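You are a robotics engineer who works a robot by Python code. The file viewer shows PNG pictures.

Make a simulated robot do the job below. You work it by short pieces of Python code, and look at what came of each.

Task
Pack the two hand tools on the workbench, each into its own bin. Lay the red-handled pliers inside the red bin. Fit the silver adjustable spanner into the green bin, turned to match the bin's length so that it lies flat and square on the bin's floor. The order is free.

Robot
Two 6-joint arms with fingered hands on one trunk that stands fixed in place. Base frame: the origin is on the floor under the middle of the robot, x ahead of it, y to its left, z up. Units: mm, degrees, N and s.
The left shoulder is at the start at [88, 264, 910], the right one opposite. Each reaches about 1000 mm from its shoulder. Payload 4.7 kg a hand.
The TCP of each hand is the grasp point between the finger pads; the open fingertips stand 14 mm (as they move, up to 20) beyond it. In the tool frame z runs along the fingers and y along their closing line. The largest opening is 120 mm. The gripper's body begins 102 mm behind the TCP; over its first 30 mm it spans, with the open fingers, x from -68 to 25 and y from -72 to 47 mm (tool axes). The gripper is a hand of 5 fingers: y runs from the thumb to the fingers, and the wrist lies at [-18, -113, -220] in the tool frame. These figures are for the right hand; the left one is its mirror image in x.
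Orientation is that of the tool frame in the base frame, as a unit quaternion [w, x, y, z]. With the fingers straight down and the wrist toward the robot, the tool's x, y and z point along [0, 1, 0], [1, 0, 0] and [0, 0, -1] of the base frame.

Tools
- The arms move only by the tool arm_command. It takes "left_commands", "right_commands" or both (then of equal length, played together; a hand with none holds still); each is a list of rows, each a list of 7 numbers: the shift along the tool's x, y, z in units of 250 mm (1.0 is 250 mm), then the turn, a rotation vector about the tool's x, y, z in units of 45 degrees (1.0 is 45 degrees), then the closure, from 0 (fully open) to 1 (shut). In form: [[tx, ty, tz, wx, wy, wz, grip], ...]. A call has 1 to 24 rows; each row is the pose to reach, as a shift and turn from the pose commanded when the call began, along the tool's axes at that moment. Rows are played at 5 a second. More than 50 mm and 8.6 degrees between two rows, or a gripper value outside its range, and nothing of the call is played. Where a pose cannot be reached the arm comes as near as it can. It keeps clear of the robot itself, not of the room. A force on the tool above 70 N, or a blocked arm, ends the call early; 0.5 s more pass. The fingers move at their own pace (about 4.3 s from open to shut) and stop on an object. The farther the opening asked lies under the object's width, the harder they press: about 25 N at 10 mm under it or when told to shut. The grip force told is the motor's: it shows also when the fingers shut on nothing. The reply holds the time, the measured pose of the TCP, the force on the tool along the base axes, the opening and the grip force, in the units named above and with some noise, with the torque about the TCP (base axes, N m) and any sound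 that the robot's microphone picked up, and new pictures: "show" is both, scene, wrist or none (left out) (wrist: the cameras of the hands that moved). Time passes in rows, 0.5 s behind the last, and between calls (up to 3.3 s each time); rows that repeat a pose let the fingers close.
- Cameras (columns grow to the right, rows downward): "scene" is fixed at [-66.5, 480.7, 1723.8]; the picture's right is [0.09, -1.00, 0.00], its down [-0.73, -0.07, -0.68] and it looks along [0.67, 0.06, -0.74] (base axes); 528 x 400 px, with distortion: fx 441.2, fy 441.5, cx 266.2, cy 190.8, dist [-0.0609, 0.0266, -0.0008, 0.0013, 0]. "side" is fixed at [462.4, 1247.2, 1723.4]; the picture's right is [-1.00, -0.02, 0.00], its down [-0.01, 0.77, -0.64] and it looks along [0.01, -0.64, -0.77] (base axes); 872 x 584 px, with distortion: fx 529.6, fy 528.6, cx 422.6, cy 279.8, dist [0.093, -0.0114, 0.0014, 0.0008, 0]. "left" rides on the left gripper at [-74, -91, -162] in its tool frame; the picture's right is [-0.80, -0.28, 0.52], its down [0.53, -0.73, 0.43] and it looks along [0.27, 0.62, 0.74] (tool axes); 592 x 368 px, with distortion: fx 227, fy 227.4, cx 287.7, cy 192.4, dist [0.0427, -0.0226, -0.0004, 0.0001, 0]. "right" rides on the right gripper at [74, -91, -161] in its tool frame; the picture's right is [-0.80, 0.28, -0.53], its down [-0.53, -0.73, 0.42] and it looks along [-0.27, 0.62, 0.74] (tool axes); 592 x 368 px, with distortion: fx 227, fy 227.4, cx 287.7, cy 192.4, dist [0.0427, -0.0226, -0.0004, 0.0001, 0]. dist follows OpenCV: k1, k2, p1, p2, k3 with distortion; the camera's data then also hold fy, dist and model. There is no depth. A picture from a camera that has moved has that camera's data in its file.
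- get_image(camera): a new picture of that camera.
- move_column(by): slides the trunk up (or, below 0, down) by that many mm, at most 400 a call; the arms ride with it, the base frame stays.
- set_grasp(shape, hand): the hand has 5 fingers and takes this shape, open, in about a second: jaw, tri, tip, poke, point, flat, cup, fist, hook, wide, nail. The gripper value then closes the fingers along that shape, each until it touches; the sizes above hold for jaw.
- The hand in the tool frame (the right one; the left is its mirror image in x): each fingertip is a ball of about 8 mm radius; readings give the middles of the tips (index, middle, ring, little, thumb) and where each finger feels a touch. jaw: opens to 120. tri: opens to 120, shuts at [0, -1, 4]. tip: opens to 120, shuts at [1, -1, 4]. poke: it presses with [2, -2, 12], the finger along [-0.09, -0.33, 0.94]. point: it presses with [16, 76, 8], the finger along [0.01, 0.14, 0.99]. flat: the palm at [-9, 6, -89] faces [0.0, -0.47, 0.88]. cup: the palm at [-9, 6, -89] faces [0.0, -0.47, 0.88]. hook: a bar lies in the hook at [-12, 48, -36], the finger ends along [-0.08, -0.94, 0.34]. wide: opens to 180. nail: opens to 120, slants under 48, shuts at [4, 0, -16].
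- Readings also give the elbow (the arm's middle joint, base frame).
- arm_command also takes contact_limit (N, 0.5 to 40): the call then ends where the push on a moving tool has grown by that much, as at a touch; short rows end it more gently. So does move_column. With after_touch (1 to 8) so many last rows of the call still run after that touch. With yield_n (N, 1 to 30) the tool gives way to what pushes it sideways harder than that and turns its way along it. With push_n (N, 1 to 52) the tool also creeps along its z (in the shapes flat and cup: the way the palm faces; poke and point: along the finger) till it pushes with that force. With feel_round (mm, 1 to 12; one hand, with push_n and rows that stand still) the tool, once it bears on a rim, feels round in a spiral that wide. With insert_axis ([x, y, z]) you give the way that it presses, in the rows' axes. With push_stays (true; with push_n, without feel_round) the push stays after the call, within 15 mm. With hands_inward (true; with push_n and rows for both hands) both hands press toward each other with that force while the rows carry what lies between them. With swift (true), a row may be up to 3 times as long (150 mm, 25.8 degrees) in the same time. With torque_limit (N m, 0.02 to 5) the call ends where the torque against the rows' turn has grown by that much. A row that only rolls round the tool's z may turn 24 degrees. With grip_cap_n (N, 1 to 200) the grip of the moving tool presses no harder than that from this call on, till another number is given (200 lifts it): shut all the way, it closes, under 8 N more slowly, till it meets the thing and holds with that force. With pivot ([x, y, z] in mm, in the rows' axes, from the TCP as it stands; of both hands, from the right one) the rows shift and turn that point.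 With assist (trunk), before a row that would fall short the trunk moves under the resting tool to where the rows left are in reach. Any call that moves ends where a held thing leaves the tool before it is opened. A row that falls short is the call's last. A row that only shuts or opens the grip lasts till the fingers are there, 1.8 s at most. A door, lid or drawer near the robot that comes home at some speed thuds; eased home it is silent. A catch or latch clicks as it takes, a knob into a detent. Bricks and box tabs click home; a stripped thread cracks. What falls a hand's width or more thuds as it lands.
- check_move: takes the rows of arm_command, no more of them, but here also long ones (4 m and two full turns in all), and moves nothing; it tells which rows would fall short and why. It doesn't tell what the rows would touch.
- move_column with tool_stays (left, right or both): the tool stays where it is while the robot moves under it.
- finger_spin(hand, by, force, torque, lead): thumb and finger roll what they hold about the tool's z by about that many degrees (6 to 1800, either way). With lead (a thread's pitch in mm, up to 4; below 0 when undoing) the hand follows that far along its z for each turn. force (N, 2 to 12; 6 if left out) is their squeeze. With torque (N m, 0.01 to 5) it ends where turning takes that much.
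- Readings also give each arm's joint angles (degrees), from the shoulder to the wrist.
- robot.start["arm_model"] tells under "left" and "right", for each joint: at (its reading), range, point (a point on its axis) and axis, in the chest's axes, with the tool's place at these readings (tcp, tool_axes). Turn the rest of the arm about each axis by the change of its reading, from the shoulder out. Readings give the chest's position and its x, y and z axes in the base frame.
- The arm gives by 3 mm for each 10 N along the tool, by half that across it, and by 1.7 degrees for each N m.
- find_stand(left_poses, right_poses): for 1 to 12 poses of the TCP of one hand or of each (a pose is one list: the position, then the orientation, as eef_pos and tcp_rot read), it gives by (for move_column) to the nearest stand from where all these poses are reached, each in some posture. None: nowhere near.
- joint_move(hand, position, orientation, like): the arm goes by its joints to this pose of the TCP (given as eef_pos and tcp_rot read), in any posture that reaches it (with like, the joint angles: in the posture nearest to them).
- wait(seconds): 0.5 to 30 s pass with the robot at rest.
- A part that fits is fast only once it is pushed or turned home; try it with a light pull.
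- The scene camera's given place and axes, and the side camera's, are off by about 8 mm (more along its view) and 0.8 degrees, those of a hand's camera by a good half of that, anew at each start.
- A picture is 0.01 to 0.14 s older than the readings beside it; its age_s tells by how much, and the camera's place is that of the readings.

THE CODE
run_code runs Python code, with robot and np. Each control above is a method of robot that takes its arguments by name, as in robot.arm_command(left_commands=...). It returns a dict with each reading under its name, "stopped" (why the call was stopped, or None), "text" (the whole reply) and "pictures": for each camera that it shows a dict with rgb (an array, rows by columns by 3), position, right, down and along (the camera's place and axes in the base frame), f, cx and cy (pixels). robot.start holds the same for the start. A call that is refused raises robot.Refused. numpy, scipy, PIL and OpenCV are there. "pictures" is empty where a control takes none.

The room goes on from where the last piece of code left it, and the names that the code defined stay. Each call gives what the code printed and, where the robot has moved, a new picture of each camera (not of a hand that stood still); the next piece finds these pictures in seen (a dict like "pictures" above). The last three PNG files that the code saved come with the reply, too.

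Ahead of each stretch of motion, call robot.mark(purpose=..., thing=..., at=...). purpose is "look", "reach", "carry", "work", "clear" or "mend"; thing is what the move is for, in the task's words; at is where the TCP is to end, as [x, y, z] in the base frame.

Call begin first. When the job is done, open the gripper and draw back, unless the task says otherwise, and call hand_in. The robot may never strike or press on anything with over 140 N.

Request:
begin()

```text
The code runs in /workdir/runs/start0.
t: 0.0
left_eef_pos: [333.8, 429.0, 1070.8]
left_tcp_rot: [-0.001, 0.707, 0.707, -0.001]
left_force: [0.2, -0.1, -0.4]
left_torque: [0.02, 0.03, 0.01]
left_grip_width: 119.3
left_grasp_force: 0.1
left_shape: jaw
left_fingertips: [[-7.4, 67.4, 3.5], [13.0, 67.8, 5.0], [33.4, 68.8, 0.4], [50.7, 67.0, -21.4], [0.5, -68.8, 3.2]]
left_joint angles: [55.5, 121.5, 0.0, 119.8, -57.5, 91.2, -139.5]
left_elbow: [17.6, 631.8, 1114.7]
right_eef_pos: [697.4, 131.5, 1128.8]
right_tcp_rot: [0.0, 0.707, 0.708, 0.0]
right_force: [0.5, 0.8, -0.4]
right_torque: [0.0, 0.0, -0.04]
right_grip_width: 119.5
right_grasp_force: 0.1
right_shape: jaw
right_fingertips: [[6.9, 67.0, 4.1], [-12.9, 68.4, 5.2], [-32.8, 69.3, -0.6], [-50.9, 67.0, -22.1], [0.3, -69.2, 3.4]]
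right_joint angles: [121.4, -1.1, 0.0, 32.1, 11.6, -110.8, 33.4]
right_elbow: [417.9, -58.2, 1122.3]
trunk travel left (down, up): [-377.0, 563.0]
chest position: [2.6, 3.2, 900.5]
chest axes: [[1.0, 0.0002, -0.0031], [-0.0002, 1.0, -0.0028], [0.0031, 0.0028, 1.0]]
at 0 s; pictures: scene, right, left, side
```

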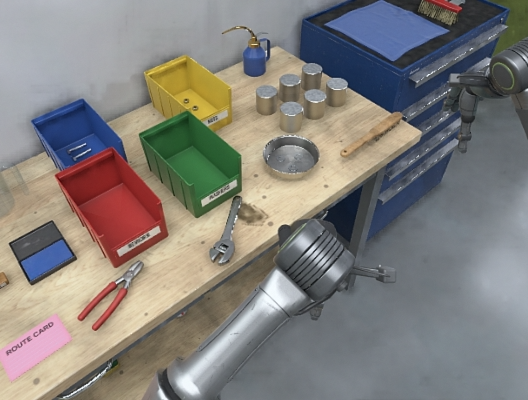

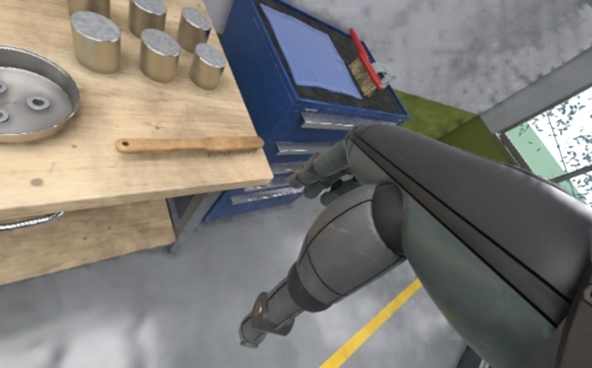

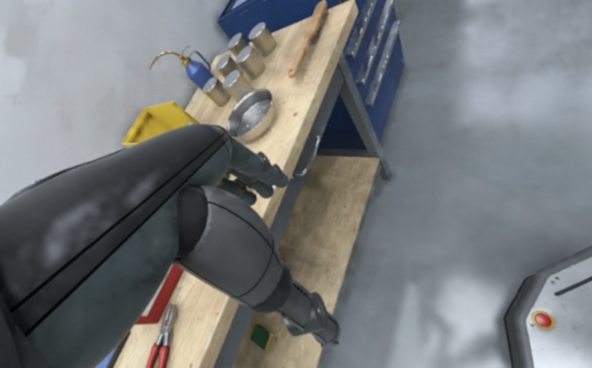

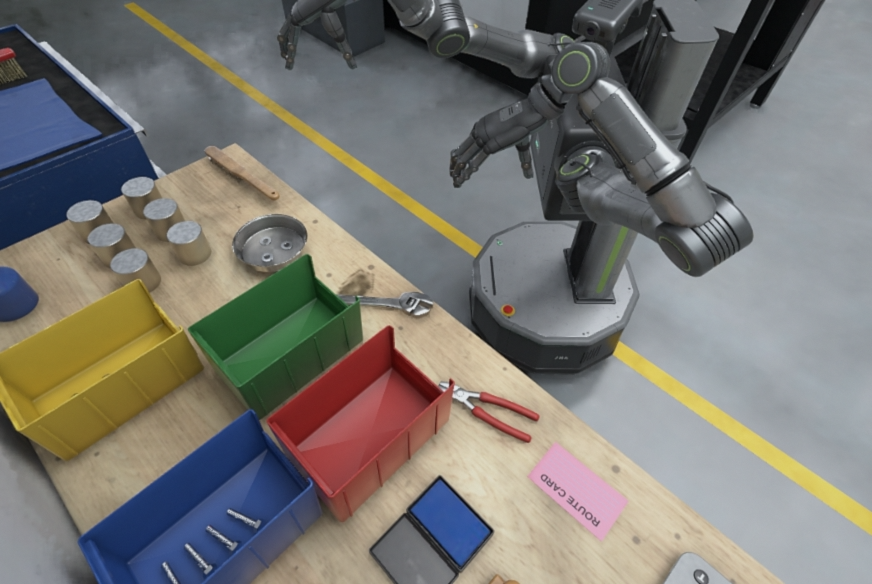

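```python
import cv2, json
from PIL import Image
S=robot.start
print(S.keys())
P=S['pictures']
for k,v in P.items():
    print(k,{a:(b if a!='rgb' else b.shape) for a,b in v.items()})
print(json.dumps(S['arm_model'],default=str))
def crop(pic,box,s,name,grid=10):
    x0,y0,x1,y1=box
    im=np.ascontiguousarray(pic['rgb'][y0:y1,x0:x1]).astype(np.uint8)
    im=cv2.resize(im,None,fx=s,fy=s,interpolation=cv2.INTER_CUBIC)
    for x in range((x0//grid+1)*grid,x1,grid):
        X=int((x-x0+0.5)*s); cv2.line(im,(X,0),(X,6),(255,255,0),1)
        if x%(2*grid)==0: cv2.putText(im,str(x),(X-12,18),0,0.4,(255,255,0),1)
    for y in range((y0//grid+1)*grid,y1,grid):
        Y=int((y-y0+0.5)*s); cv2.line(im,(0,Y),(6,Y),(255,255,0),1)
        if y%(2*grid)==0: cv2.putText(im,str(y),(8,Y+4),0,0.4,(255,255,0),1)
    Image.fromarray(im).save(name)
crop(P['scene'],(40,90,290,340),4,'a.png')
crop(P['side'],(170,230,560,540),3,'b.png')
```

```text
dict_keys(['stopped', 'text', 't', 'left_eef_pos', 'left_tcp_rot', 'left_force', 'left_torque', 'left_grip_width', 'left_grasp_force', 'left_shape', 'left_fingertips', 'left_joint angles', 'left_elbow', 'right_eef_pos', 'right_tcp_rot', 'right_force', 'right_torque', 'right_grip_width', 'right_grasp_force', 'right_shape', 'right_fingertips', 'right_joint angles', 'right_elbow', 'trunk travel left (down, up)', 'chest position', 'chest axes', 'pictures', 'arm_model'])
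scene {'position': array([ -66.5,  480.7, 1723.8]), 'right': array([ 0.0943, -0.9955,  0.    ]), 'down': array([-0.7335, -0.0695, -0.6761]), 'along': array([ 0.6731,  0.0638, -0.7368]), 'f': 441.2, 'cx': 266.2, 'cy': 190.8, 'fy': 441.5, 'dist': array([-0.0609,  0.0266, -0.0008,  0.0013,  0.    ]), 'model': 'radial', 'age_s': 0.118, 'rgb': (400, 528, 3)}
right {'position': array([ 606. ,  205.5, 1290.5]), 'right': array([ 0.2792, -0.8034,  0.5259]), 'down': array([-0.7328, -0.5322, -0.4239]), 'along': array([ 0.6206, -0.267 , -0.7373]), 'f': 227.0, 'cx': 287.7, 'cy': 192.4, 'fy': 227.4, 'dist': array([ 0.0427, -0.0226, -0.0004,  0.0001,  0.    ]), 'model': 'radial', 'age_s': 0.111, 'rgb': (368, 592, 3)}
left {'position': array([ 242. ,  352.6, 1232.5]), 'right': array([-0.2805, -0.8045, -0.5236]), 'down': array([-0.733 ,  0.5317, -0.4243]), 'along': array([ 0.6198,  0.2647, -0.7388]), 'f': 227.0, 'cx': 287.7, 'cy': 192.4, 'fy': 227.4, 'dist': array([ 0.0427, -0.0226, -0.0004,  0.0001,  0.    ]), 'model': 'radial', 'age_s': 0.113, 'rgb': (368, 592, 3)}
side {'position': array([ 462.4, 1247.2, 1723.4]), 'right': array([-0.9998, -0.0186,  0.    ]), 'down': array([-0.0143,  0.7712, -0.6364]), 'along': array([ 0.0118, -0.6363, -0.7714]), 'f': 529.6, 'cx': 422.6, 'cy': 279.8, 'fy': 528.6, 'dist': array([ 0.093 , -0.0114,  0.0014,  0.0008,  0.    ]), 'model': 'radial', 'age_s': 0.109, 'rgb': (584, 872, 3)}
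{"left": {"at": [55.46, 121.45, 0.0, 119.77, -57.48, 91.24, -139.47], "range": [[-66.0, 170.0], [-23.0, 147.0], [0.0, 0.0], [2.0, 144.0], [-164.0, 164.0], [-115.0, 115.0], [-172.0, 172.0]], "point": [[67.2, 188.8, 1.1], [85.6, 261.4, 10.6], [59.4, 374.6, 64.6], [16.6, 630.7, 216.1], [81.7, 583.6, 290.2], [212.8, 439.0, 395.4], [246.2, 439.3, 351.6]], "axis": [[0.0009, -0.9545, -0.2982], [0.5646, -0.2456, 0.788], [0.0, 0.0, 0.0], [0.7997, 0.3991, -0.4486], [-0.5915, 0.6518, -0.4746], [0.5168, 0.7583, 0.3974], [-0.606, -0.0039, 0.7955]], "slides": [false, false, false, false, false, false, false], "tcp": [327.4, 422.3, 175.6], "tool_axes": [[-0.0003, 1.0, 0.0047], [1.0, 0.0003, 0.0053], [0.0053, 0.0047, -1.0]]}, "right": {"at": [121.4, -1.13, 0.0, 32.13, 11.6, -110.76, 33.35], "range": [[-66.0, 170.0], [-23.0, 147.0], [0.0, 0.0], [2.0, 144.0], [-164.0, 164.0], [-115.0, 115.0], [-172.0, 172.0]], "point": [[67.2, -193.8, 0.0], [86.2, -259.4, 32.3], [189.8, -202.3, 81.4], [414.7, -61.1, 222.4], [485.4, -7.1, 285.7], [575.6, 106.0, 453.7], [608.9, 106.3, 410.0]], "axis": [[-0.0009, -0.9562, 0.2929], [0.5236, -0.25, -0.8145], [0.0, 0.0, 0.0], [0.267, -0.8597, 0.4355], [0.4067, 0.5102, 0.7578], [0.4372, -0.8371, 0.3288], [0.6059, 0.0039, -0.7956]], "slides": [false, false, false, false, false, false, false], "tcp": [690.1, 125.0, 234.1], "tool_axes": [[0.0002, 1.0, 0.0051], [1.0, -0.0003, 0.0051], [0.0051, 0.0051, -1.0]]}}
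at 0 s; pictures: a.png, b.png
```

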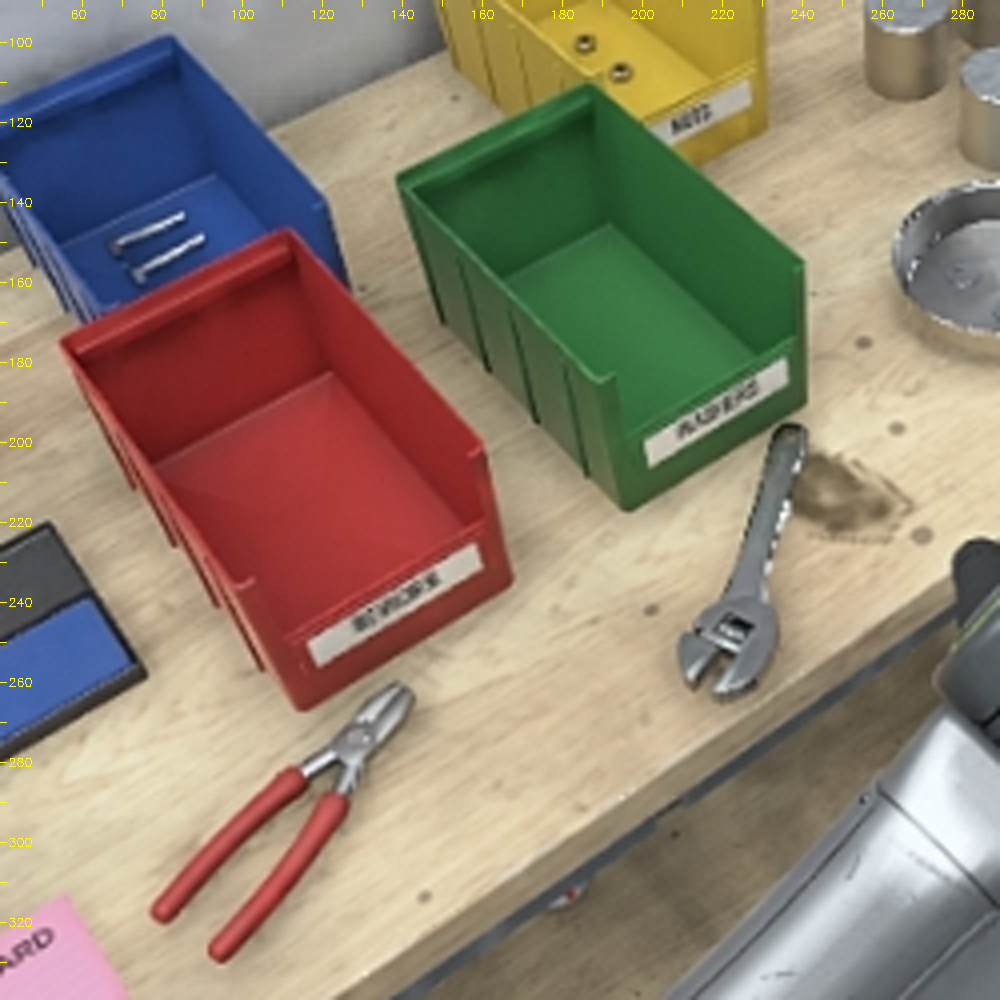

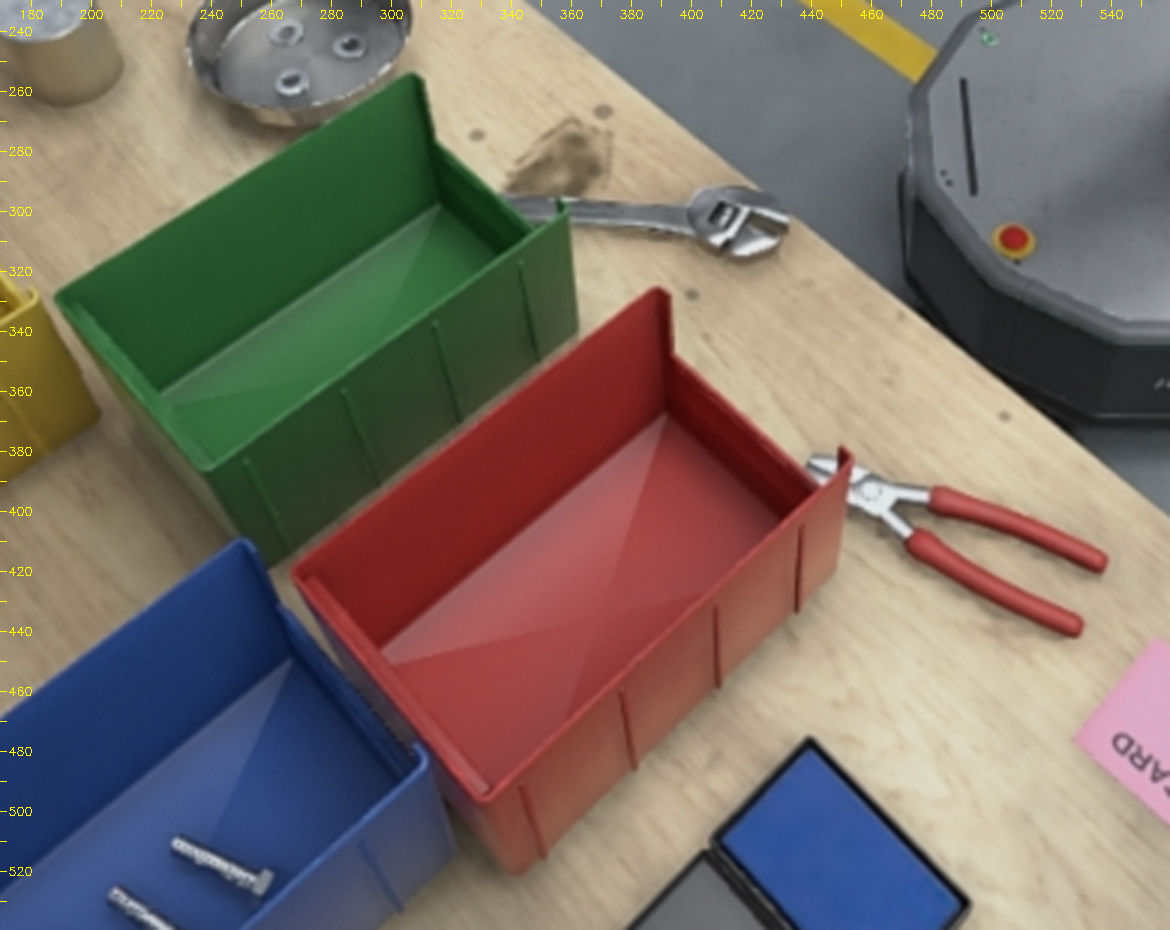

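```python
from scipy.spatial.transform import Rotation as Rot
np.set_printoptions(precision=1,suppress=True,linewidth=150)
def Kmat(p): return np.array([[p['f'],0,p['cx']],[0,p['fy'],p['cy']],[0,0,1.]])
def Rc(p): return np.array([p['right'],p['down'],p['along']],float)
def ray(p,uv):
    n=cv2.undistortPoints(np.array([[uv]],float),Kmat(p),np.array(p['dist'],float))[0,0]
    d=Rc(p).T@np.array([n[0],n[1],1]); return np.array(p['position'],float),d/np.linalg.norm(d)
def proj(p,X):
    X=np.atleast_2d(np.array(X,float)); c=(X-p['position'])@Rc(p).T
    return cv2.projectPoints(c,np.zeros(3),np.zeros(3),Kmat(p),np.array(p['dist'],float))[0][:,0]
def onz(p,uv,z):
    o,d=ray(p,uv); return o+d*(z-o[2])/d[2]
def tri(obs):
    A=np.zeros((3,3));b=np.zeros(3);rs=[ray(p,uv) for p,uv in obs]
    for o,d in rs:
        M=np.eye(3)-np.outer(d,d);A+=M;b+=M@o
    X=np.linalg.solve(A,b)
    return X,[round(float(np.linalg.norm(np.cross(X-o,d))),1) for o,d in rs]
sc=lambda X,Y:(40+X/4-.5,90+Y/4-.5)
sd=lambda X,Y:(170+X/3-.5,230+Y/3-.5)
pts={'hA':((160,912),(1075,627)),'hB':((220,950),(1099,562)),'piv':((358,738),(869,490)),
'k1':((652,610),(692,295)),'k2':((425,897),(1004,416)),'k3':((922,536),(603,111)),'k4':((897,428),(477,135)),
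'gBL':((399,177),(208,468)),'gBR':((590,85),(57,296)),'gFR':((802,262),(415,75)),'gFL':((610,375),(562,203)),
'rBL':((62,342),(487,800)),'rBR':((287,230),(295,572)),'rFR':((482,447),(662,290)),'rFL':((250,582),(845,450)),
'worm':((738,630),(727,215)),'pad':((146,675),(810,738)),'gFLb':((628,512),(578,335)),'rFLb':((303,712),(838,570))}
for k,(a,b) in pts.items():
    print(k,*tri([(P['scene'],sc(*a)),(P['side'],sd(*b))]))
crop(P['left'],(100,200,300,368),5,'a.png')
crop(P['right'],(0,0,300,260),4,'b.png')
crop(P['left'],(110,0,400,220),4,'c.png')
```

```text
hA [301.2 895.5 902.8] [0.0, 0.0]
hB [284.3 858.1 902.7] [0.5, 0.5]
piv [408.3 822.3 909.2] [0.5, 0.5]
k1 [515.2 683.4 897.2] [0.3, 0.3]
k2 [326.9 765.4 896.3] [0.0, 0.0]
k3 [583.1 533.2 898.7] [0.1, 0.1]
k4 [666.5 556.5 899.2] [0.4, 0.4]
gBL [ 737.6  872.4 1020. ] [0.3, 0.3]
gBR [ 839.1  773.8 1020.8] [0.8, 0.8]
gFR [ 679.3  613.3 1022.7] [1.2, 1.2]
gFL [ 582.8  706.7 1020.3] [0.4, 0.4]
rBL [ 581.8 1025.5 1018. ] [0.5, 0.5]
rBR [ 684.   925.9 1020.2] [0.7, 0.7]
rFR [ 524.   764.  1020.2] [0.8, 0.8]
rFL [ 426.9  858.  1018.9] [0.3, 0.3]
worm [495.5 629.8 911. ] [1.3, 1.3]
pad [441.  957.1 901.5] [1.3, 1.3]
gFLb [585.  712.5 896. ] [1.5, 1.5]
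rFLb [427.  863.5 897.2] [1.0, 1.0]
at 0 s; pictures: a.png, b.png, c.png
```

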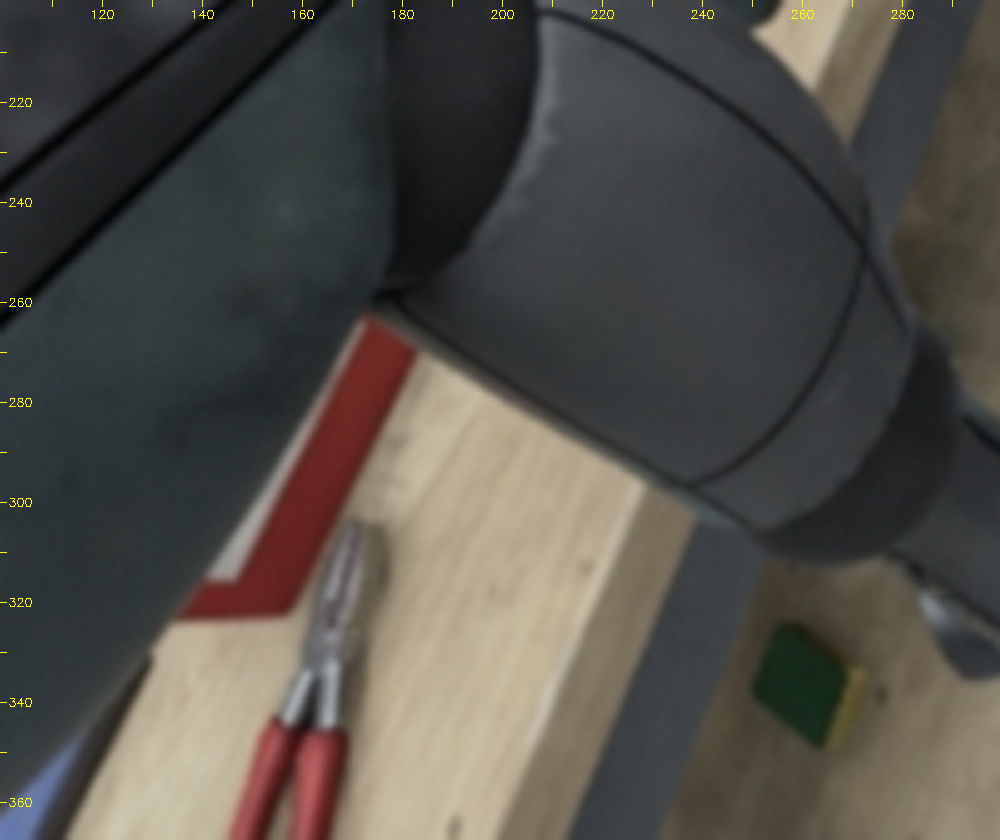

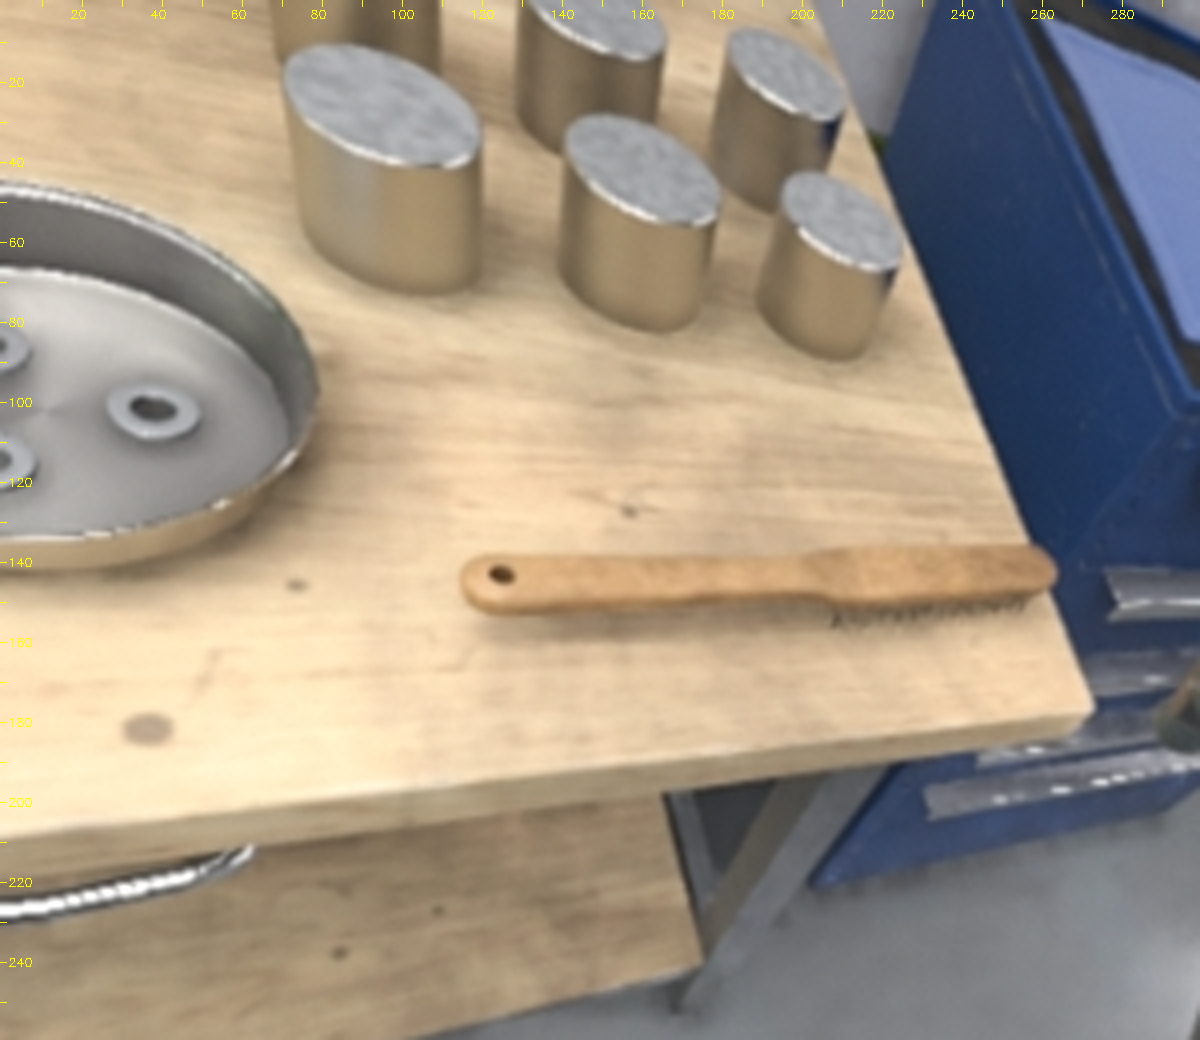

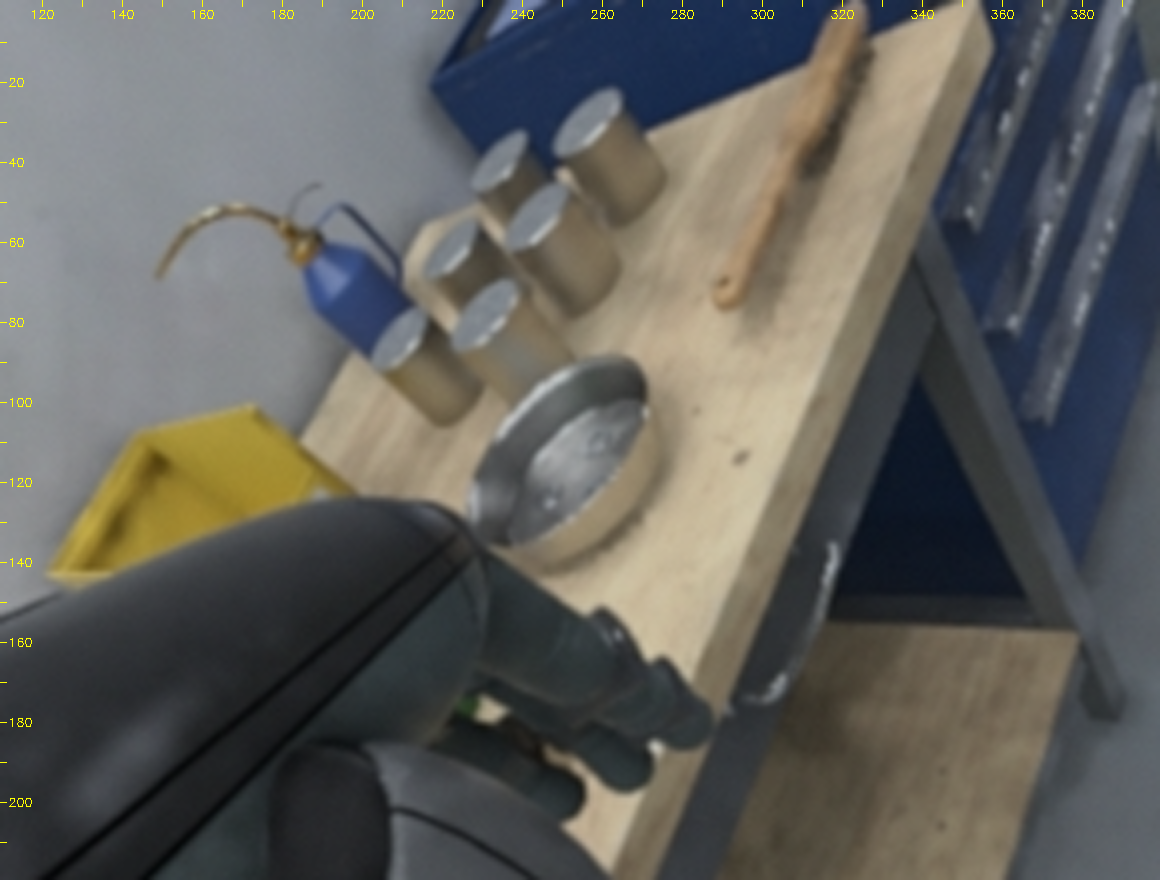

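```python
def ortho(p,z,xr,yr,s,grid=20):
    xs=np.arange(xr[0],xr[1],1/s); ys=np.arange(yr[1],yr[0],-1/s)
    X,Y=np.meshgrid(xs,ys); W=np.stack([X.ravel(),Y.ravel(),np.full(X.size,z)],1)
    c=(W-p['position'])@Rc(p).T; x=c[:,0]/c[:,2]; y=c[:,1]/c[:,2]; r2=x*x+y*y
    k1,k2,p1,p2,k3=p['dist']; f=1+k1*r2+k2*r2*r2
    u=(x*f+2*p1*x*y+p2*(r2+2*x*x))*p['f']+p['cx']; v=(y*f+p1*(r2+2*y*y)+2*p2*x*y)*p['fy']+p['cy']
    bad=(c[:,2]<=0)|(r2>3.2); u[bad]=-10
    im=cv2.remap(np.ascontiguousarray(p['rgb']).astype(np.uint8),u.reshape(X.shape).astype(np.float32),v.reshape(X.shape).astype(np.float32),cv2.INTER_CUBIC)
    for gx in range((int(xr[0])//grid+1)*grid,int(xr[1]),grid):
        U=int((gx-xr[0])*s); cv2.putText(im,str(gx),(U-12,12),0,0.35,(0,0,255),1)
        for gy in range((int(yr[0])//grid+1)*grid,int(yr[1]),grid):
            V=int((yr[1]-gy)*s); cv2.circle(im,(U,V),1,(0,0,255),-1)
    for gy in range((int(yr[0])//grid+1)*grid,int(yr[1]),grid):
        V=int((yr[1]-gy)*s); cv2.putText(im,str(gy),(0,V+4),0,0.35,(0,0,255),1)
    return im
Image.fromarray(np.vstack([ortho(P[c],906,(420,680),(560,700),4) for c in('scene','side')])).save('a.png')
Image.fromarray(np.vstack([ortho(P[c],906,(250,490),(770,920),3) for c in('scene','side','left')])).save('b.png')
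def tips(r,h):
    q=r[h+'_tcp_rot'];R=Rot.from_quat([q[1],q[2],q[3],q[0]]).as_matrix()
    return np.array(r[h+'_eef_pos'])+np.array(r[h+'_fingertips'])@R.T
def cropim(pic,box,s,marks=None):
    x0,y0,x1,y1=box
    im=cv2.resize(np.ascontiguousarray(pic['rgb'][y0:y1,x0:x1]).astype(np.uint8),None,fx=s,fy=s,interpolation=cv2.INTER_CUBIC)
    if marks is not None:
        for u,v in proj(pic,marks): cv2.circle(im,(int((u-x0+.5)*s),int((v-y0+.5)*s)),2,(255,0,0),-1)
    return im
T=np.vstack([tips(S,'left'),tips(S,'right')])
a=np.hstack([cropim(P['side'],(440,110,540,200),6,T),cropim(P['side'],(270,0,370,90),6,T)])
b=np.hstack([cropim(P['scene'],(300,240,400,330),6,T),cropim(P['scene'],(420,70,520,160),6,T)])
Image.fromarray(np.vstack([a,b])).save('c.png')
```

```text
at 0 s; pictures: a.png, b.png, c.png
```

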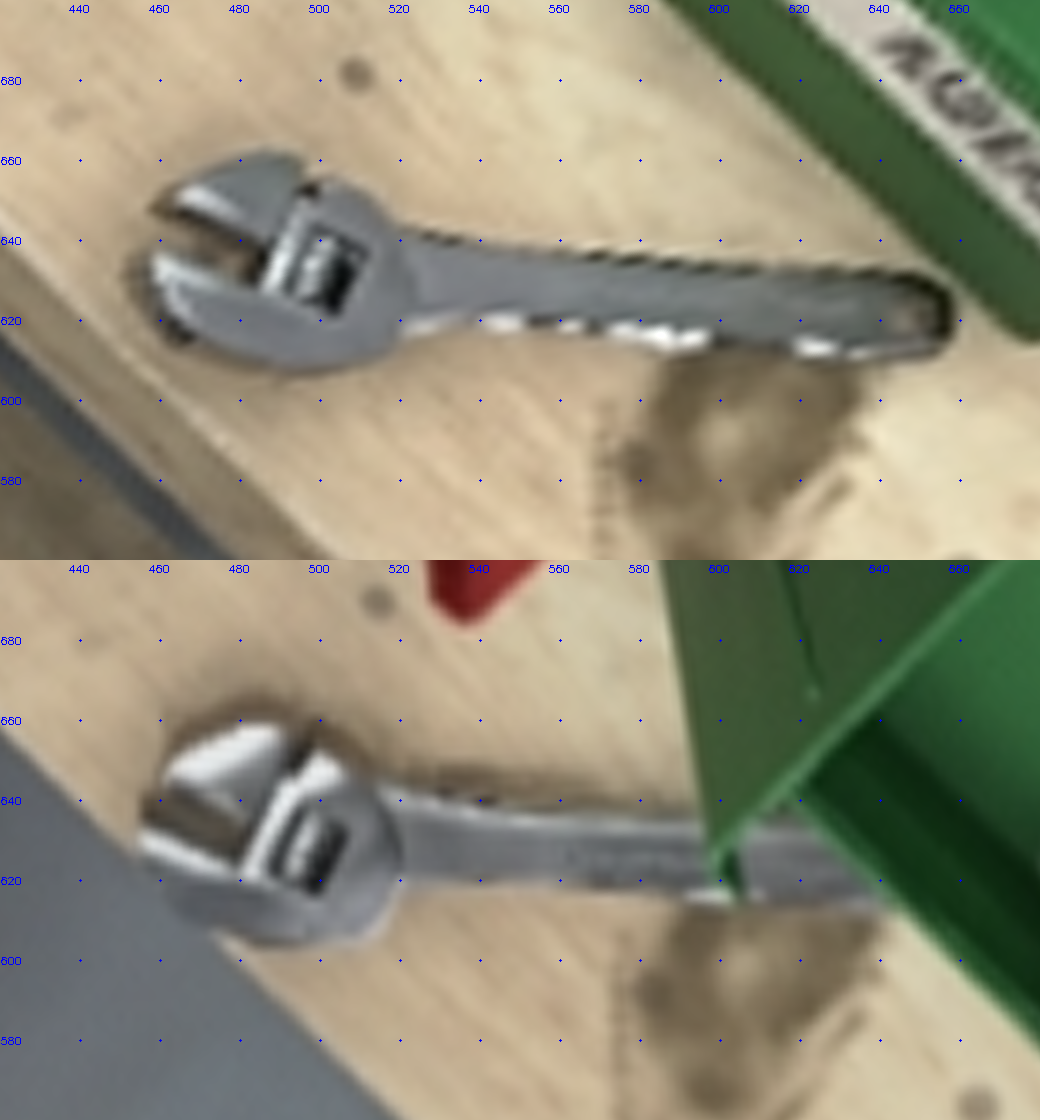

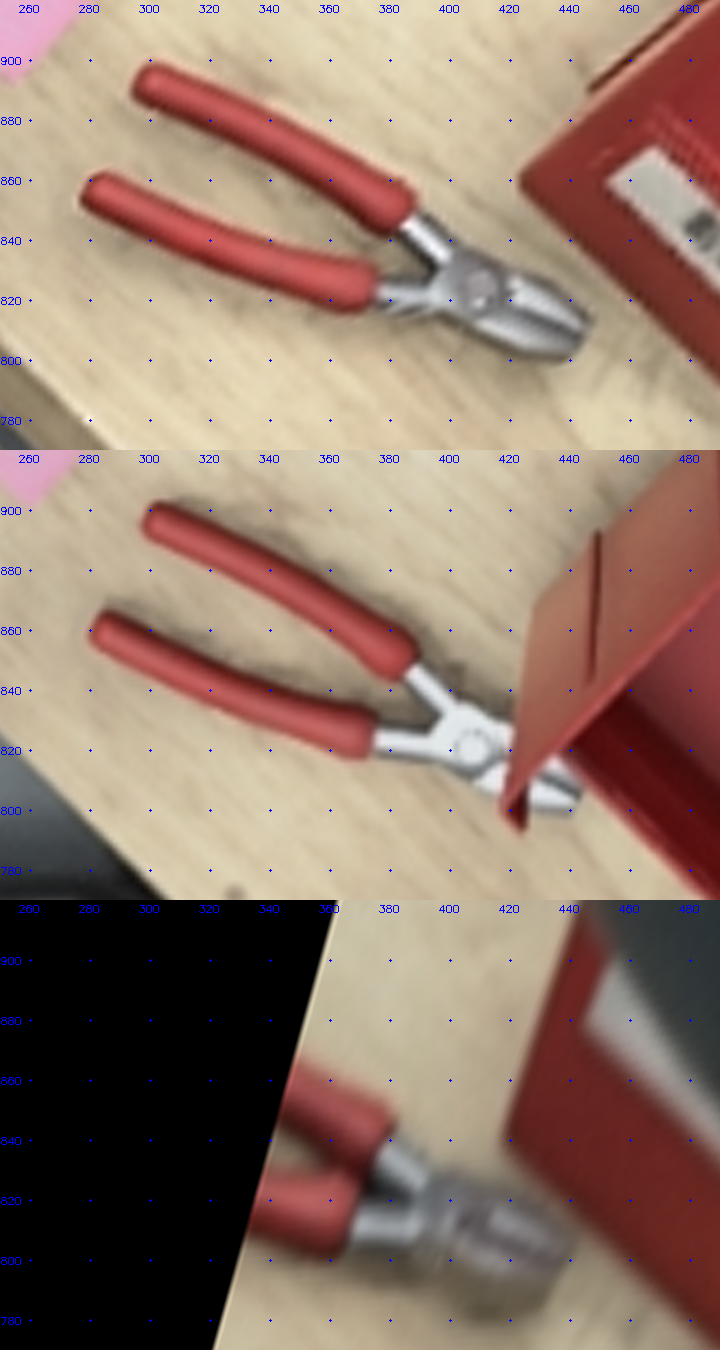

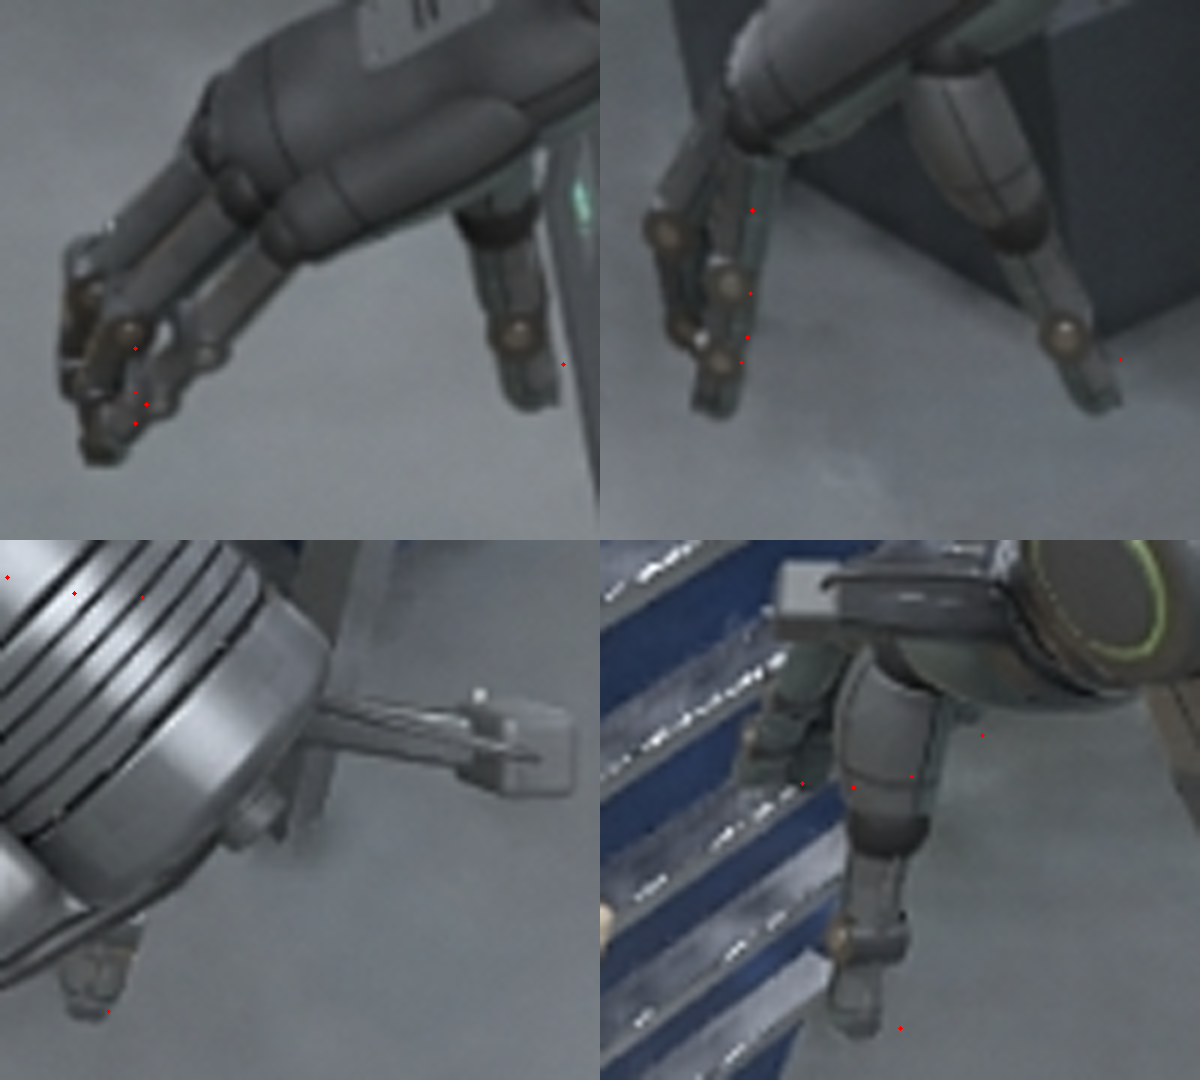

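```python
crop(P['scene'],(240,50,440,200),5,'a.png')
crop(P['side'],(60,130,340,290),4,'b.png')
```

```text
at 0 s; pictures: a.png, b.png
```

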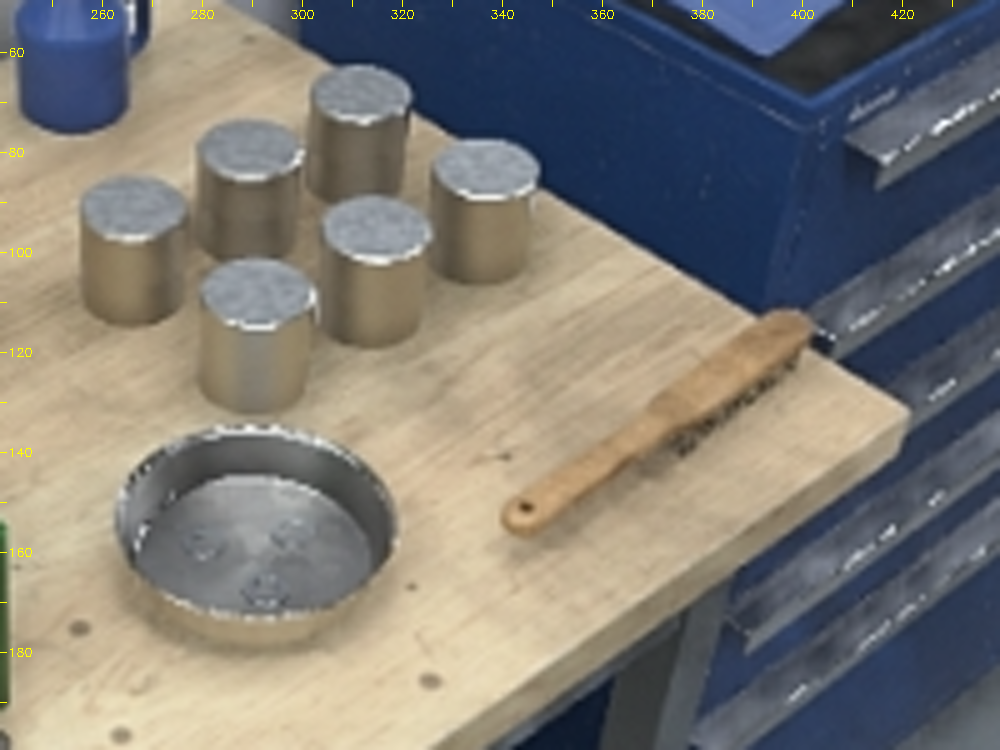

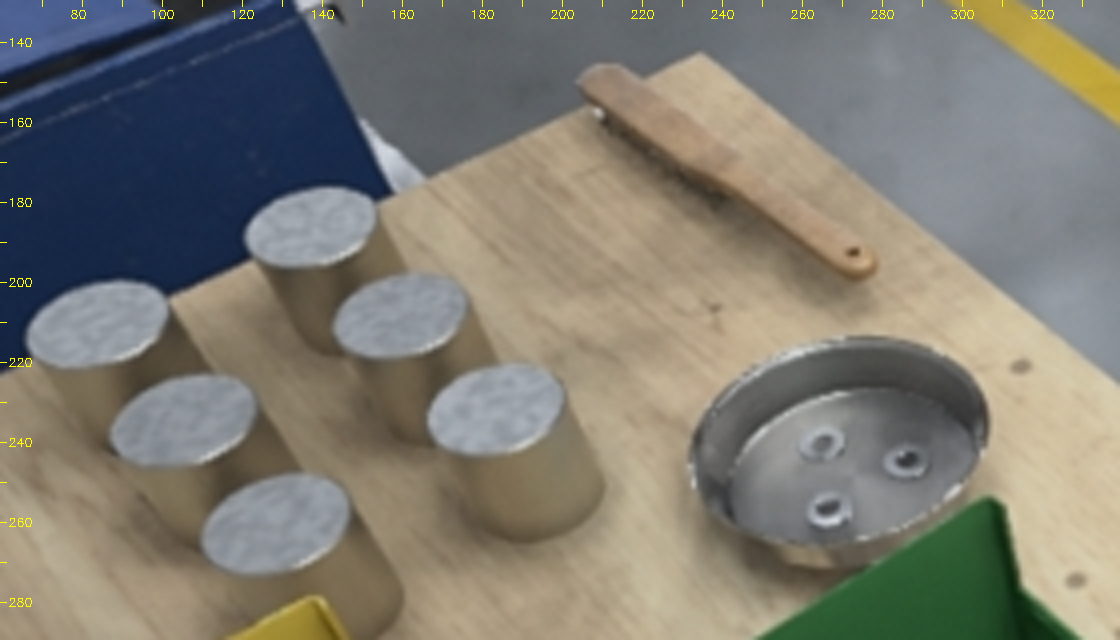

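```python
from scipy.optimize import least_squares
cp=lambda x0,y0,s:(lambda X,Y:(x0+X/s-.5,y0+Y/s-.5))
sc2=cp(240,50,5); sd2=cp(60,130,4); rr=cp(0,0,4); l1=cp(100,200,5); l2=cp(110,0,4)
PIC={'scene':P['scene'],'side':P['side'],'left0':P['left'],'right0':P['right']}
OBS=[]
for k,(a,b) in pts.items():
    sg=0.5 if k[0]=='k' else 1.0
    OBS+=[(k,'scene',sc(*a),sg),(k,'side',sd(*b),sg)]
more={'k5':((430,681),(1021,367),(147,730),(741,458)),'hole':((526,507),(853,252),(502,575),(724,283)),
'corner':((910,410),(702,53),(1093,708),None),'k6':((505,456),(714,309),(629,512),None),'k7':((411,586),None,(296,585),(697,411)),
'c1':((258,293),(497,409),(383,105),(485,313)),'c2':((377,229),(402,316),(642,170),(537,217)),'c3':((486,169),(312,227),(840,221),(588,122)),
'c4':((361,94),(98,324),(785,74),(500,163)),'c5':((250,150),(184,420),None,(451,250)),'c6':((134,207),(276,524),None,(399,338))}
for k,v in more.items():
    for n,f,uv in zip(('scene','side','right0','left0'),(sc2,sd2,rr,l2),v):
        if uv: OBS.append((k,n,f(*uv),0.5 if k[0] in 'kh' else 0.8))
OBS+=[('k2','left0',l1(585,566),0.5),('rFLb','left0',l1(290,612),1.)]
TL=tips(S,'left');TR=tips(S,'right')
FIX=[(TL[4],'side',cp(440,110,6)(530,385),1.),(TR[4],'side',cp(270,0,6)(498,390),1.),(TR[0],'side',cp(270,0,6)(115,395),1.),(TL[2],'side',cp(440,110,6)(103,442),1.),
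(TL[4],'scene',cp(300,240,6)(88,455),1.),(TR[4],'scene',cp(420,70,6)(255,475),1.)]
BENCH={'k1','k2','k3','k4','k5','k6','k7','corner'}
CAMS=['scene','side','left','right']
def camof(n): return [i for i,c in enumerate(CAMS) if n.startswith(c)][0]
def corr(p,d):
    q=dict(p);R=Rc(p);R2=Rot.from_rotvec(np.radians(d[3:])).as_matrix()@R
    q['position']=np.array(p['position'])+R.T@d[:3];q['right'],q['down'],q['along']=R2;return q
def BA(zb=None):
    names=sorted({o[0] for o in OBS})
    X0=[tri([(PIC[o[1]],o[2]) for o in OBS if o[0]==n])[0] for n in names]
    def res(v):
        D=v[:24].reshape(4,6);X=dict(zip(names,v[25:].reshape(-1,3)));C={n:corr(p,D[camof(n)]) for n,p in PIC.items()}
        r=[(proj(C[c],X[n])[0]-uv)/s for n,c,uv,s in OBS]+[(proj(C[c],x)[0]-uv)/s for x,c,uv,s in FIX]
        r+=[D[i]/(np.array([5,5,8,.5,.5,.5])*(1 if i<2 else .55)) for i in range(4)]
        r.append(np.array([(X[n][2]-v[24])/.4 for n in BENCH]))
        if zb is not None: r.append(np.array([(v[24]-zb)/.7]))
        return np.concatenate(r)
    s=least_squares(res,np.concatenate([np.zeros(24),[898],np.ravel(X0)]),loss='soft_l1',f_scale=2)
    v=s.x; return v[:24].reshape(4,6),v[24],dict(zip(names,v[25:].reshape(-1,3))),s
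D,zb,X,s=BA()
print(np.round(D,2).tolist(),zb,s.cost)
for k in X: print(k,X[k])
print(s.fun[2*len(OBS):2*len(OBS)+12])
```

```text
[[2.3, -0.5, -10.7, 0.25, -0.32, -0.45], [3.66, -4.1, -1.21, -0.18, -0.17, -0.26], [-14.6, 0.75, -61.47, 2.59, -0.14, -1.82], [1.89, 2.39, -0.46, -0.13, -0.1, 0.22]] 899.3365500558905 232.34644192866608
c1 [943.5 494.5 967.2]
c2 [1010.1  428.1  966.6]
c3 [1077.2  361.   966.2]
c4 [1154.8  438.6  965.5]
c5 [1085.2  508.   968.5]
c6 [1017.   576.1  971. ]
corner [951.3 109.6 899.3]
gBL [ 734.2  864.2 1021.7]
gBR [ 836.1  763.8 1022.1]
gFL [ 577.3  699.  1022.8]
gFLb [579.2 704.9 898. ]
gFR [ 673.7  604.3 1024.6]
hA [296.2 891.1 906.8]
hB [278.9 853.8 906.5]
hole [803.4 343.8 941.1]
k1 [509.3 676.1 899.4]
k2 [321.9 759.  899. ]
k3 [576.9 524.1 899.4]
k4 [661.  546.6 899.4]
k5 [710.3 392.7 899.4]
k6 [889.8 347.7 899.4]
k7 [779.5 402.6 899.3]
pad [436.9 951.4 905.2]
piv [403.  816.6 912.6]
rBL [ 578.4 1019.2 1020.9]
rBR [ 680.6  918.3 1022.3]
rFL [ 422.   852.5 1022.5]
rFLb [405.  874.7 936.2]
rFR [ 518.6  757.3 1023. ]
worm [489.  622.5 913.5]
[ 1.3  0.3 -0.4 -0.7  0.4 -0.8  1.4  0.8 -0.4 -1.4  1.  -0.4]
at 0 s; pictures: none, as the robot has not moved
```

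```python
print((proj(P['left'],X['k2'])[0]-[100,200]+.5)*5)
OBS=[o for o in OBS if not(o[0]=='k2' and o[1]=='left0')]+[('k2','left0',l1(455,827),0.7)]
D,zb,X,s=BA()
print(np.round(D,2).tolist(),zb,s.cost)
for k in X: print(k,X[k])
print(s.fun[2*len(OBS):2*len(OBS)+12])
for i,o in enumerate(OBS):
    if np.abs(s.fun[2*i:2*i+2]).max()>1.5: print(o[:2],s.fun[2*i:2*i+2])
```

```text
[440.4 822.5]
[[0.07, -1.79, -12.51, 0.33, -0.44, -0.41], [1.79, -2.77, -3.49, -0.25, -0.3, -0.23], [-4.42, 1.21, 2.86, 0.3, 0.19, -0.22], [0.68, 2.07, 0.54, -0.1, -0.18, 0.22]] 900.2965019544004 15.297823129951288
c1 [943.8 493.9 966.1]
c2 [1010.3  427.8  965.5]
c3 [1077.1  361.2  965.9]
c4 [1155.1  438.2  964.9]
c5 [1087.7  505.6  965.3]
c6 [1021.1  572.   965.7]
corner [950.3 109.8 900.3]
gBL [ 734.6  864.8 1021.1]
gBR [ 836.6  764.2 1021.5]
gFL [ 577.3  699.5 1022.7]
gFLb [579.  705.2 897.6]
gFR [ 673.7  604.6 1024.6]
hA [295.5 891.9 906.6]
hB [278.2 854.5 906.4]
hole [803.5 344.1 940.7]
k1 [508.6 676.7 900.2]
k2 [319.9 760.8 900.2]
k3 [576.1 524.4 900.3]
k4 [660.3 547.  900.3]
k5 [710.4 391.9 900.4]
k6 [889.1 347.4 900.3]
k7 [779.2 401.5 900.3]
pad [436.6 952.3 904.6]
piv [402.5 817.2 912.3]
rBL [ 578.7 1020.2 1020.1]
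rBR [ 681.   919.  1021.6]
rFL [ 421.8  853.3 1022.3]
rFLb [421.8 858.6 900. ]
rFR [ 518.4  757.9 1022.9]
worm [488.5 622.8 913.5]
[ 0.8  0.6 -0.5 -0.3  0.4 -0.4  1.1  1.  -0.1 -1.6  0.7 -0.2]
at 0 s; pictures: none, as the robot has not moved
```

```python
C={c:corr(P[c],D[i]) for i,c in enumerate(CAMS)}
Image.fromarray(np.vstack([ortho(C[c],909,(420,680),(560,700),4) for c in('scene','side')])).save('a.png')
Image.fromarray(np.vstack([ortho(C[c],907,(250,490),(770,920),4) for c in('scene','side')])).save('b.png')
AM=S['arm_model']['left']
def fk(q,dz=0,allp=False):
    R=np.eye(3);t=np.zeros(3);ps=[]
    for i in range(7):
        a=np.array(AM['axis'][i]);p=np.array(AM['point'][i]);ps.append(R@p+t)
        if np.linalg.norm(a)<.5: continue
        Ri=Rot.from_rotvec(a/np.linalg.norm(a)*np.radians(q[i]-AM['at'][i])).as_matrix()
        t=t+R@(p-Ri@p);R=R@Ri
    Ca=np.array(S['chest axes']).T;c0=np.array(S['chest position'])+[0,0,dz]
    out=(Ca@(R@AM['tcp']+t)+c0,Ca@R@np.array(AM['tool_axes']).T)
    return out+(np.array(ps)@Ca.T+c0,) if allp else out
lo=np.array(AM['range'])[:,0]-1e-3;hi=np.array(AM['range'])[:,1]+1e-3
def ik(p,R,q0,dz=0):
    def r(q):
        a,b=fk(q,dz);return np.concatenate([a-p,300*Rot.from_matrix(b@R.T).as_rotvec()])
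    s=least_squares(r,np.clip(q0,lo+1e-4,hi-1e-4),bounds=(lo,hi));return s.x,np.linalg.norm(s.fun)
def Rtool(yaw,pitch=0,roll=0):
    # yaw: heading of tool y; pitch>0: wrist leans to tool +x; roll>0: wrist leans to tool +y
    a=np.radians(yaw);y=np.array([np.cos(a),np.sin(a),0]);z=np.array([0,0,-1.]);R=np.stack([np.cross(y,z),y,z],1)
    return R@Rot.from_rotvec([np.radians(roll),0,0]).as_matrix()@Rot.from_rotvec([0,-np.radians(pitch),0]).as_matrix()
def quat(R):
    q=Rot.from_matrix(R).as_quat();return [float(q[3]),float(q[0]),float(q[1]),float(q[2])]
def Rq(q): return Rot.from_quat([q[1],q[2],q[3],q[0]]).as_matrix()
q0=np.array(S['left_joint angles']);print(fk(q0))
for nm,p,yaw in[('sp',(535,621,914),85.5),('gb',(688,731,920),135.4),('pl',(360,838,914),65),('rb',(538,892,920),135)]:
    for pit in(0,5,10):
        for dz in(0,120,220,320):
            q,e=ik(np.array(p),Rtool(yaw,pit),np.array([90,90,0,50,-50,90,-60.]),dz);print(nm,pit,dz,q,round(e,1))
        print(robot.find_stand(left_poses=[list(p)+quat(Rtool(yaw,pit))])['text'])
```

```text
(array([ 330.3,  426. , 1074.1]), array([[-0.,  1.,  0.],
       [ 1.,  0.,  0.],
       [ 0.,  0., -1.]]))
sp 0 0 [  30.9   94.7    0.   110.5 -112.4  115.   -82. ] 80.5
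sp 0 120 [  23.2   84.1    0.   113.1 -123.   115.   -80.1] 60.1
sp 0 220 [  18.3   71.8    0.   112.3 -137.1  115.   -83.6] 48.8
sp 0 320 [  15.9   56.5    0.   108.  -156.6  115.   -91.5] 29.5
by: 400.0
sp 5 0 [  32.1   93.5    0.   111.  -113.8  115.   -79.6] 64.2
sp 5 120 [  23.8   83.1    0.   114.3 -124.5  115.   -77.3] 43.8
sp 5 220 [  18.2   71.1    0.   114.2 -138.6  115.   -80.3] 32.6
sp 5 320 [  15.1   56.5    0.   110.8 -157.1  115.   -87.6] 13.9
by: 400.0
sp 10 0 [  33.2   92.3    0.   111.8 -115.4  115.   -77.1] 48.0
sp 10 120 [  24.1   82.2    0.   115.8 -126.3  115.   -74.3] 27.9
sp 10 220 [  18.    70.4    0.   116.3 -140.4  115.   -76.9] 17.2
sp 10 320 [  13.8   56.7    0.   113.5 -157.6  114.1  -83.4] 1.7
by: 0.0
gb 0 0 [  68.8   62.     0.    44.1 -164.   115.   -84.7] 164.7
gb 0 120 [  60.5   58.     0.    45.5 -164.   115.   -79.8] 125.4
gb 0 220 [  53.3   54.3    0.    48.3 -164.   115.   -74.8] 98.2
gb 0 320 [  46.4   50.5    0.    51.6 -164.   114.9  -69.6] 85.0
by: None
gb 5 0 [  66.3   62.4    0.    49.4 -164.   115.   -82.4] 154.9
gb 5 120 [  57.8   58.3    0.    51.1 -164.   115.   -76.9] 117.6
gb 5 220 [  50.7   54.6    0.    53.9 -164.   115.   -71.7] 92.4
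gb 5 320 [  44.1   50.8    0.    56.5 -164.   114.6  -66.5] 82.0
by: None
gb 10 0 [  63.7   62.8    0.    54.8 -164.   115.   -79.7] 145.5
gb 10 120 [  55.    58.7    0.    56.9 -164.   115.   -73.8] 110.6
gb 10 220 [  47.9   54.9    0.    59.5 -164.   115.   -68.3] 87.6
gb 10 320 [  41.8   51.1    0.    61.1 -164.   114.   -63.4] 80.7
by: None
pl 0 0 [  13.1  110.3    0.    70.  -100.9   92.9 -135.4] 80.1
pl 0 120 [ -10.4  110.3   -0.    78.5  -97.6   73.7 -122.3] 93.7
pl 0 220 [ -29.3  110.2    0.    88.2 -105.3   54.5 -104.7] 74.0
pl 0 320 [ -46.2  110.2   -0.    95.6 -124.7   37.2  -80.1] 24.3
by: 400.0
pl 5 0 [  13.2  110.3    0.    66.2  -97.3   90.7 -136.9] 89.9
pl 5 120 [ -11.5  110.3    0.    74.6  -92.3   69.9 -125.3] 104.8
pl 5 220 [ -31.2  110.2   -0.    85.4 -100.6   48.5 -106.8] 85.0
pl 5 320 [ -48.8  110.2    0.    94.1 -126.8   30.4  -75.4] 32.4
by: 400.0
pl 10 0 [  13.   110.3    0.    62.   -93.2   88.3 -138.9] 99.3
pl 10 120 [ -13.3  110.3    0.    69.9  -85.2   65.8 -130. ] 115.0
pl 10 220 [ -34.   110.2   -0.    81.8  -93.2   41.3 -111.4] 94.8
pl 10 320 [ -52.1  110.2    0.    92.6 -131.8   22.9  -67.5] 38.6
by: 400.0
rb 0 0 [  55.7   77.3    0.    49.8 -164.   115.   -96.8] 98.8
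rb 0 120 [  48.4   72.     0.    49.4 -164.   115.   -90.7] 57.0
rb 0 220 [  41.9   67.3    0.    50.6 -164.   114.3  -84.9] 36.1
rb 0 320 [  37.4   62.4    0.    46.2 -164.   106.1  -81.2] 33.3
by: None
rb 5 0 [  54.6   77.4    0.    52.6 -164.   115.   -93.6] 83.5
rb 5 120 [  46.8   72.1    0.    52.9 -164.   115.   -87.1] 43.4
rb 5 220 [  40.2   67.4    0.    53.7 -164.   113.1  -81.3] 25.5
rb 5 320 [  35.2   62.5    0.    50.  -164.   105.1  -77.3] 24.1
by: None
rb 10 0 [  53.3   77.5    0.    55.7 -164.   115.   -90.2] 68.9
rb 10 120 [  45.    72.2    0.    56.8 -164.   115.   -83.2] 30.7
rb 10 220 [  38.1   67.5    0.    57.2 -164.   111.9  -77.3] 16.1
rb 10 320 [  32.6   62.6    0.    54.2 -164.   104.   -72.9] 16.9
by: 200.0
at 0 s; pictures: scene, side, a.png, b.png
```

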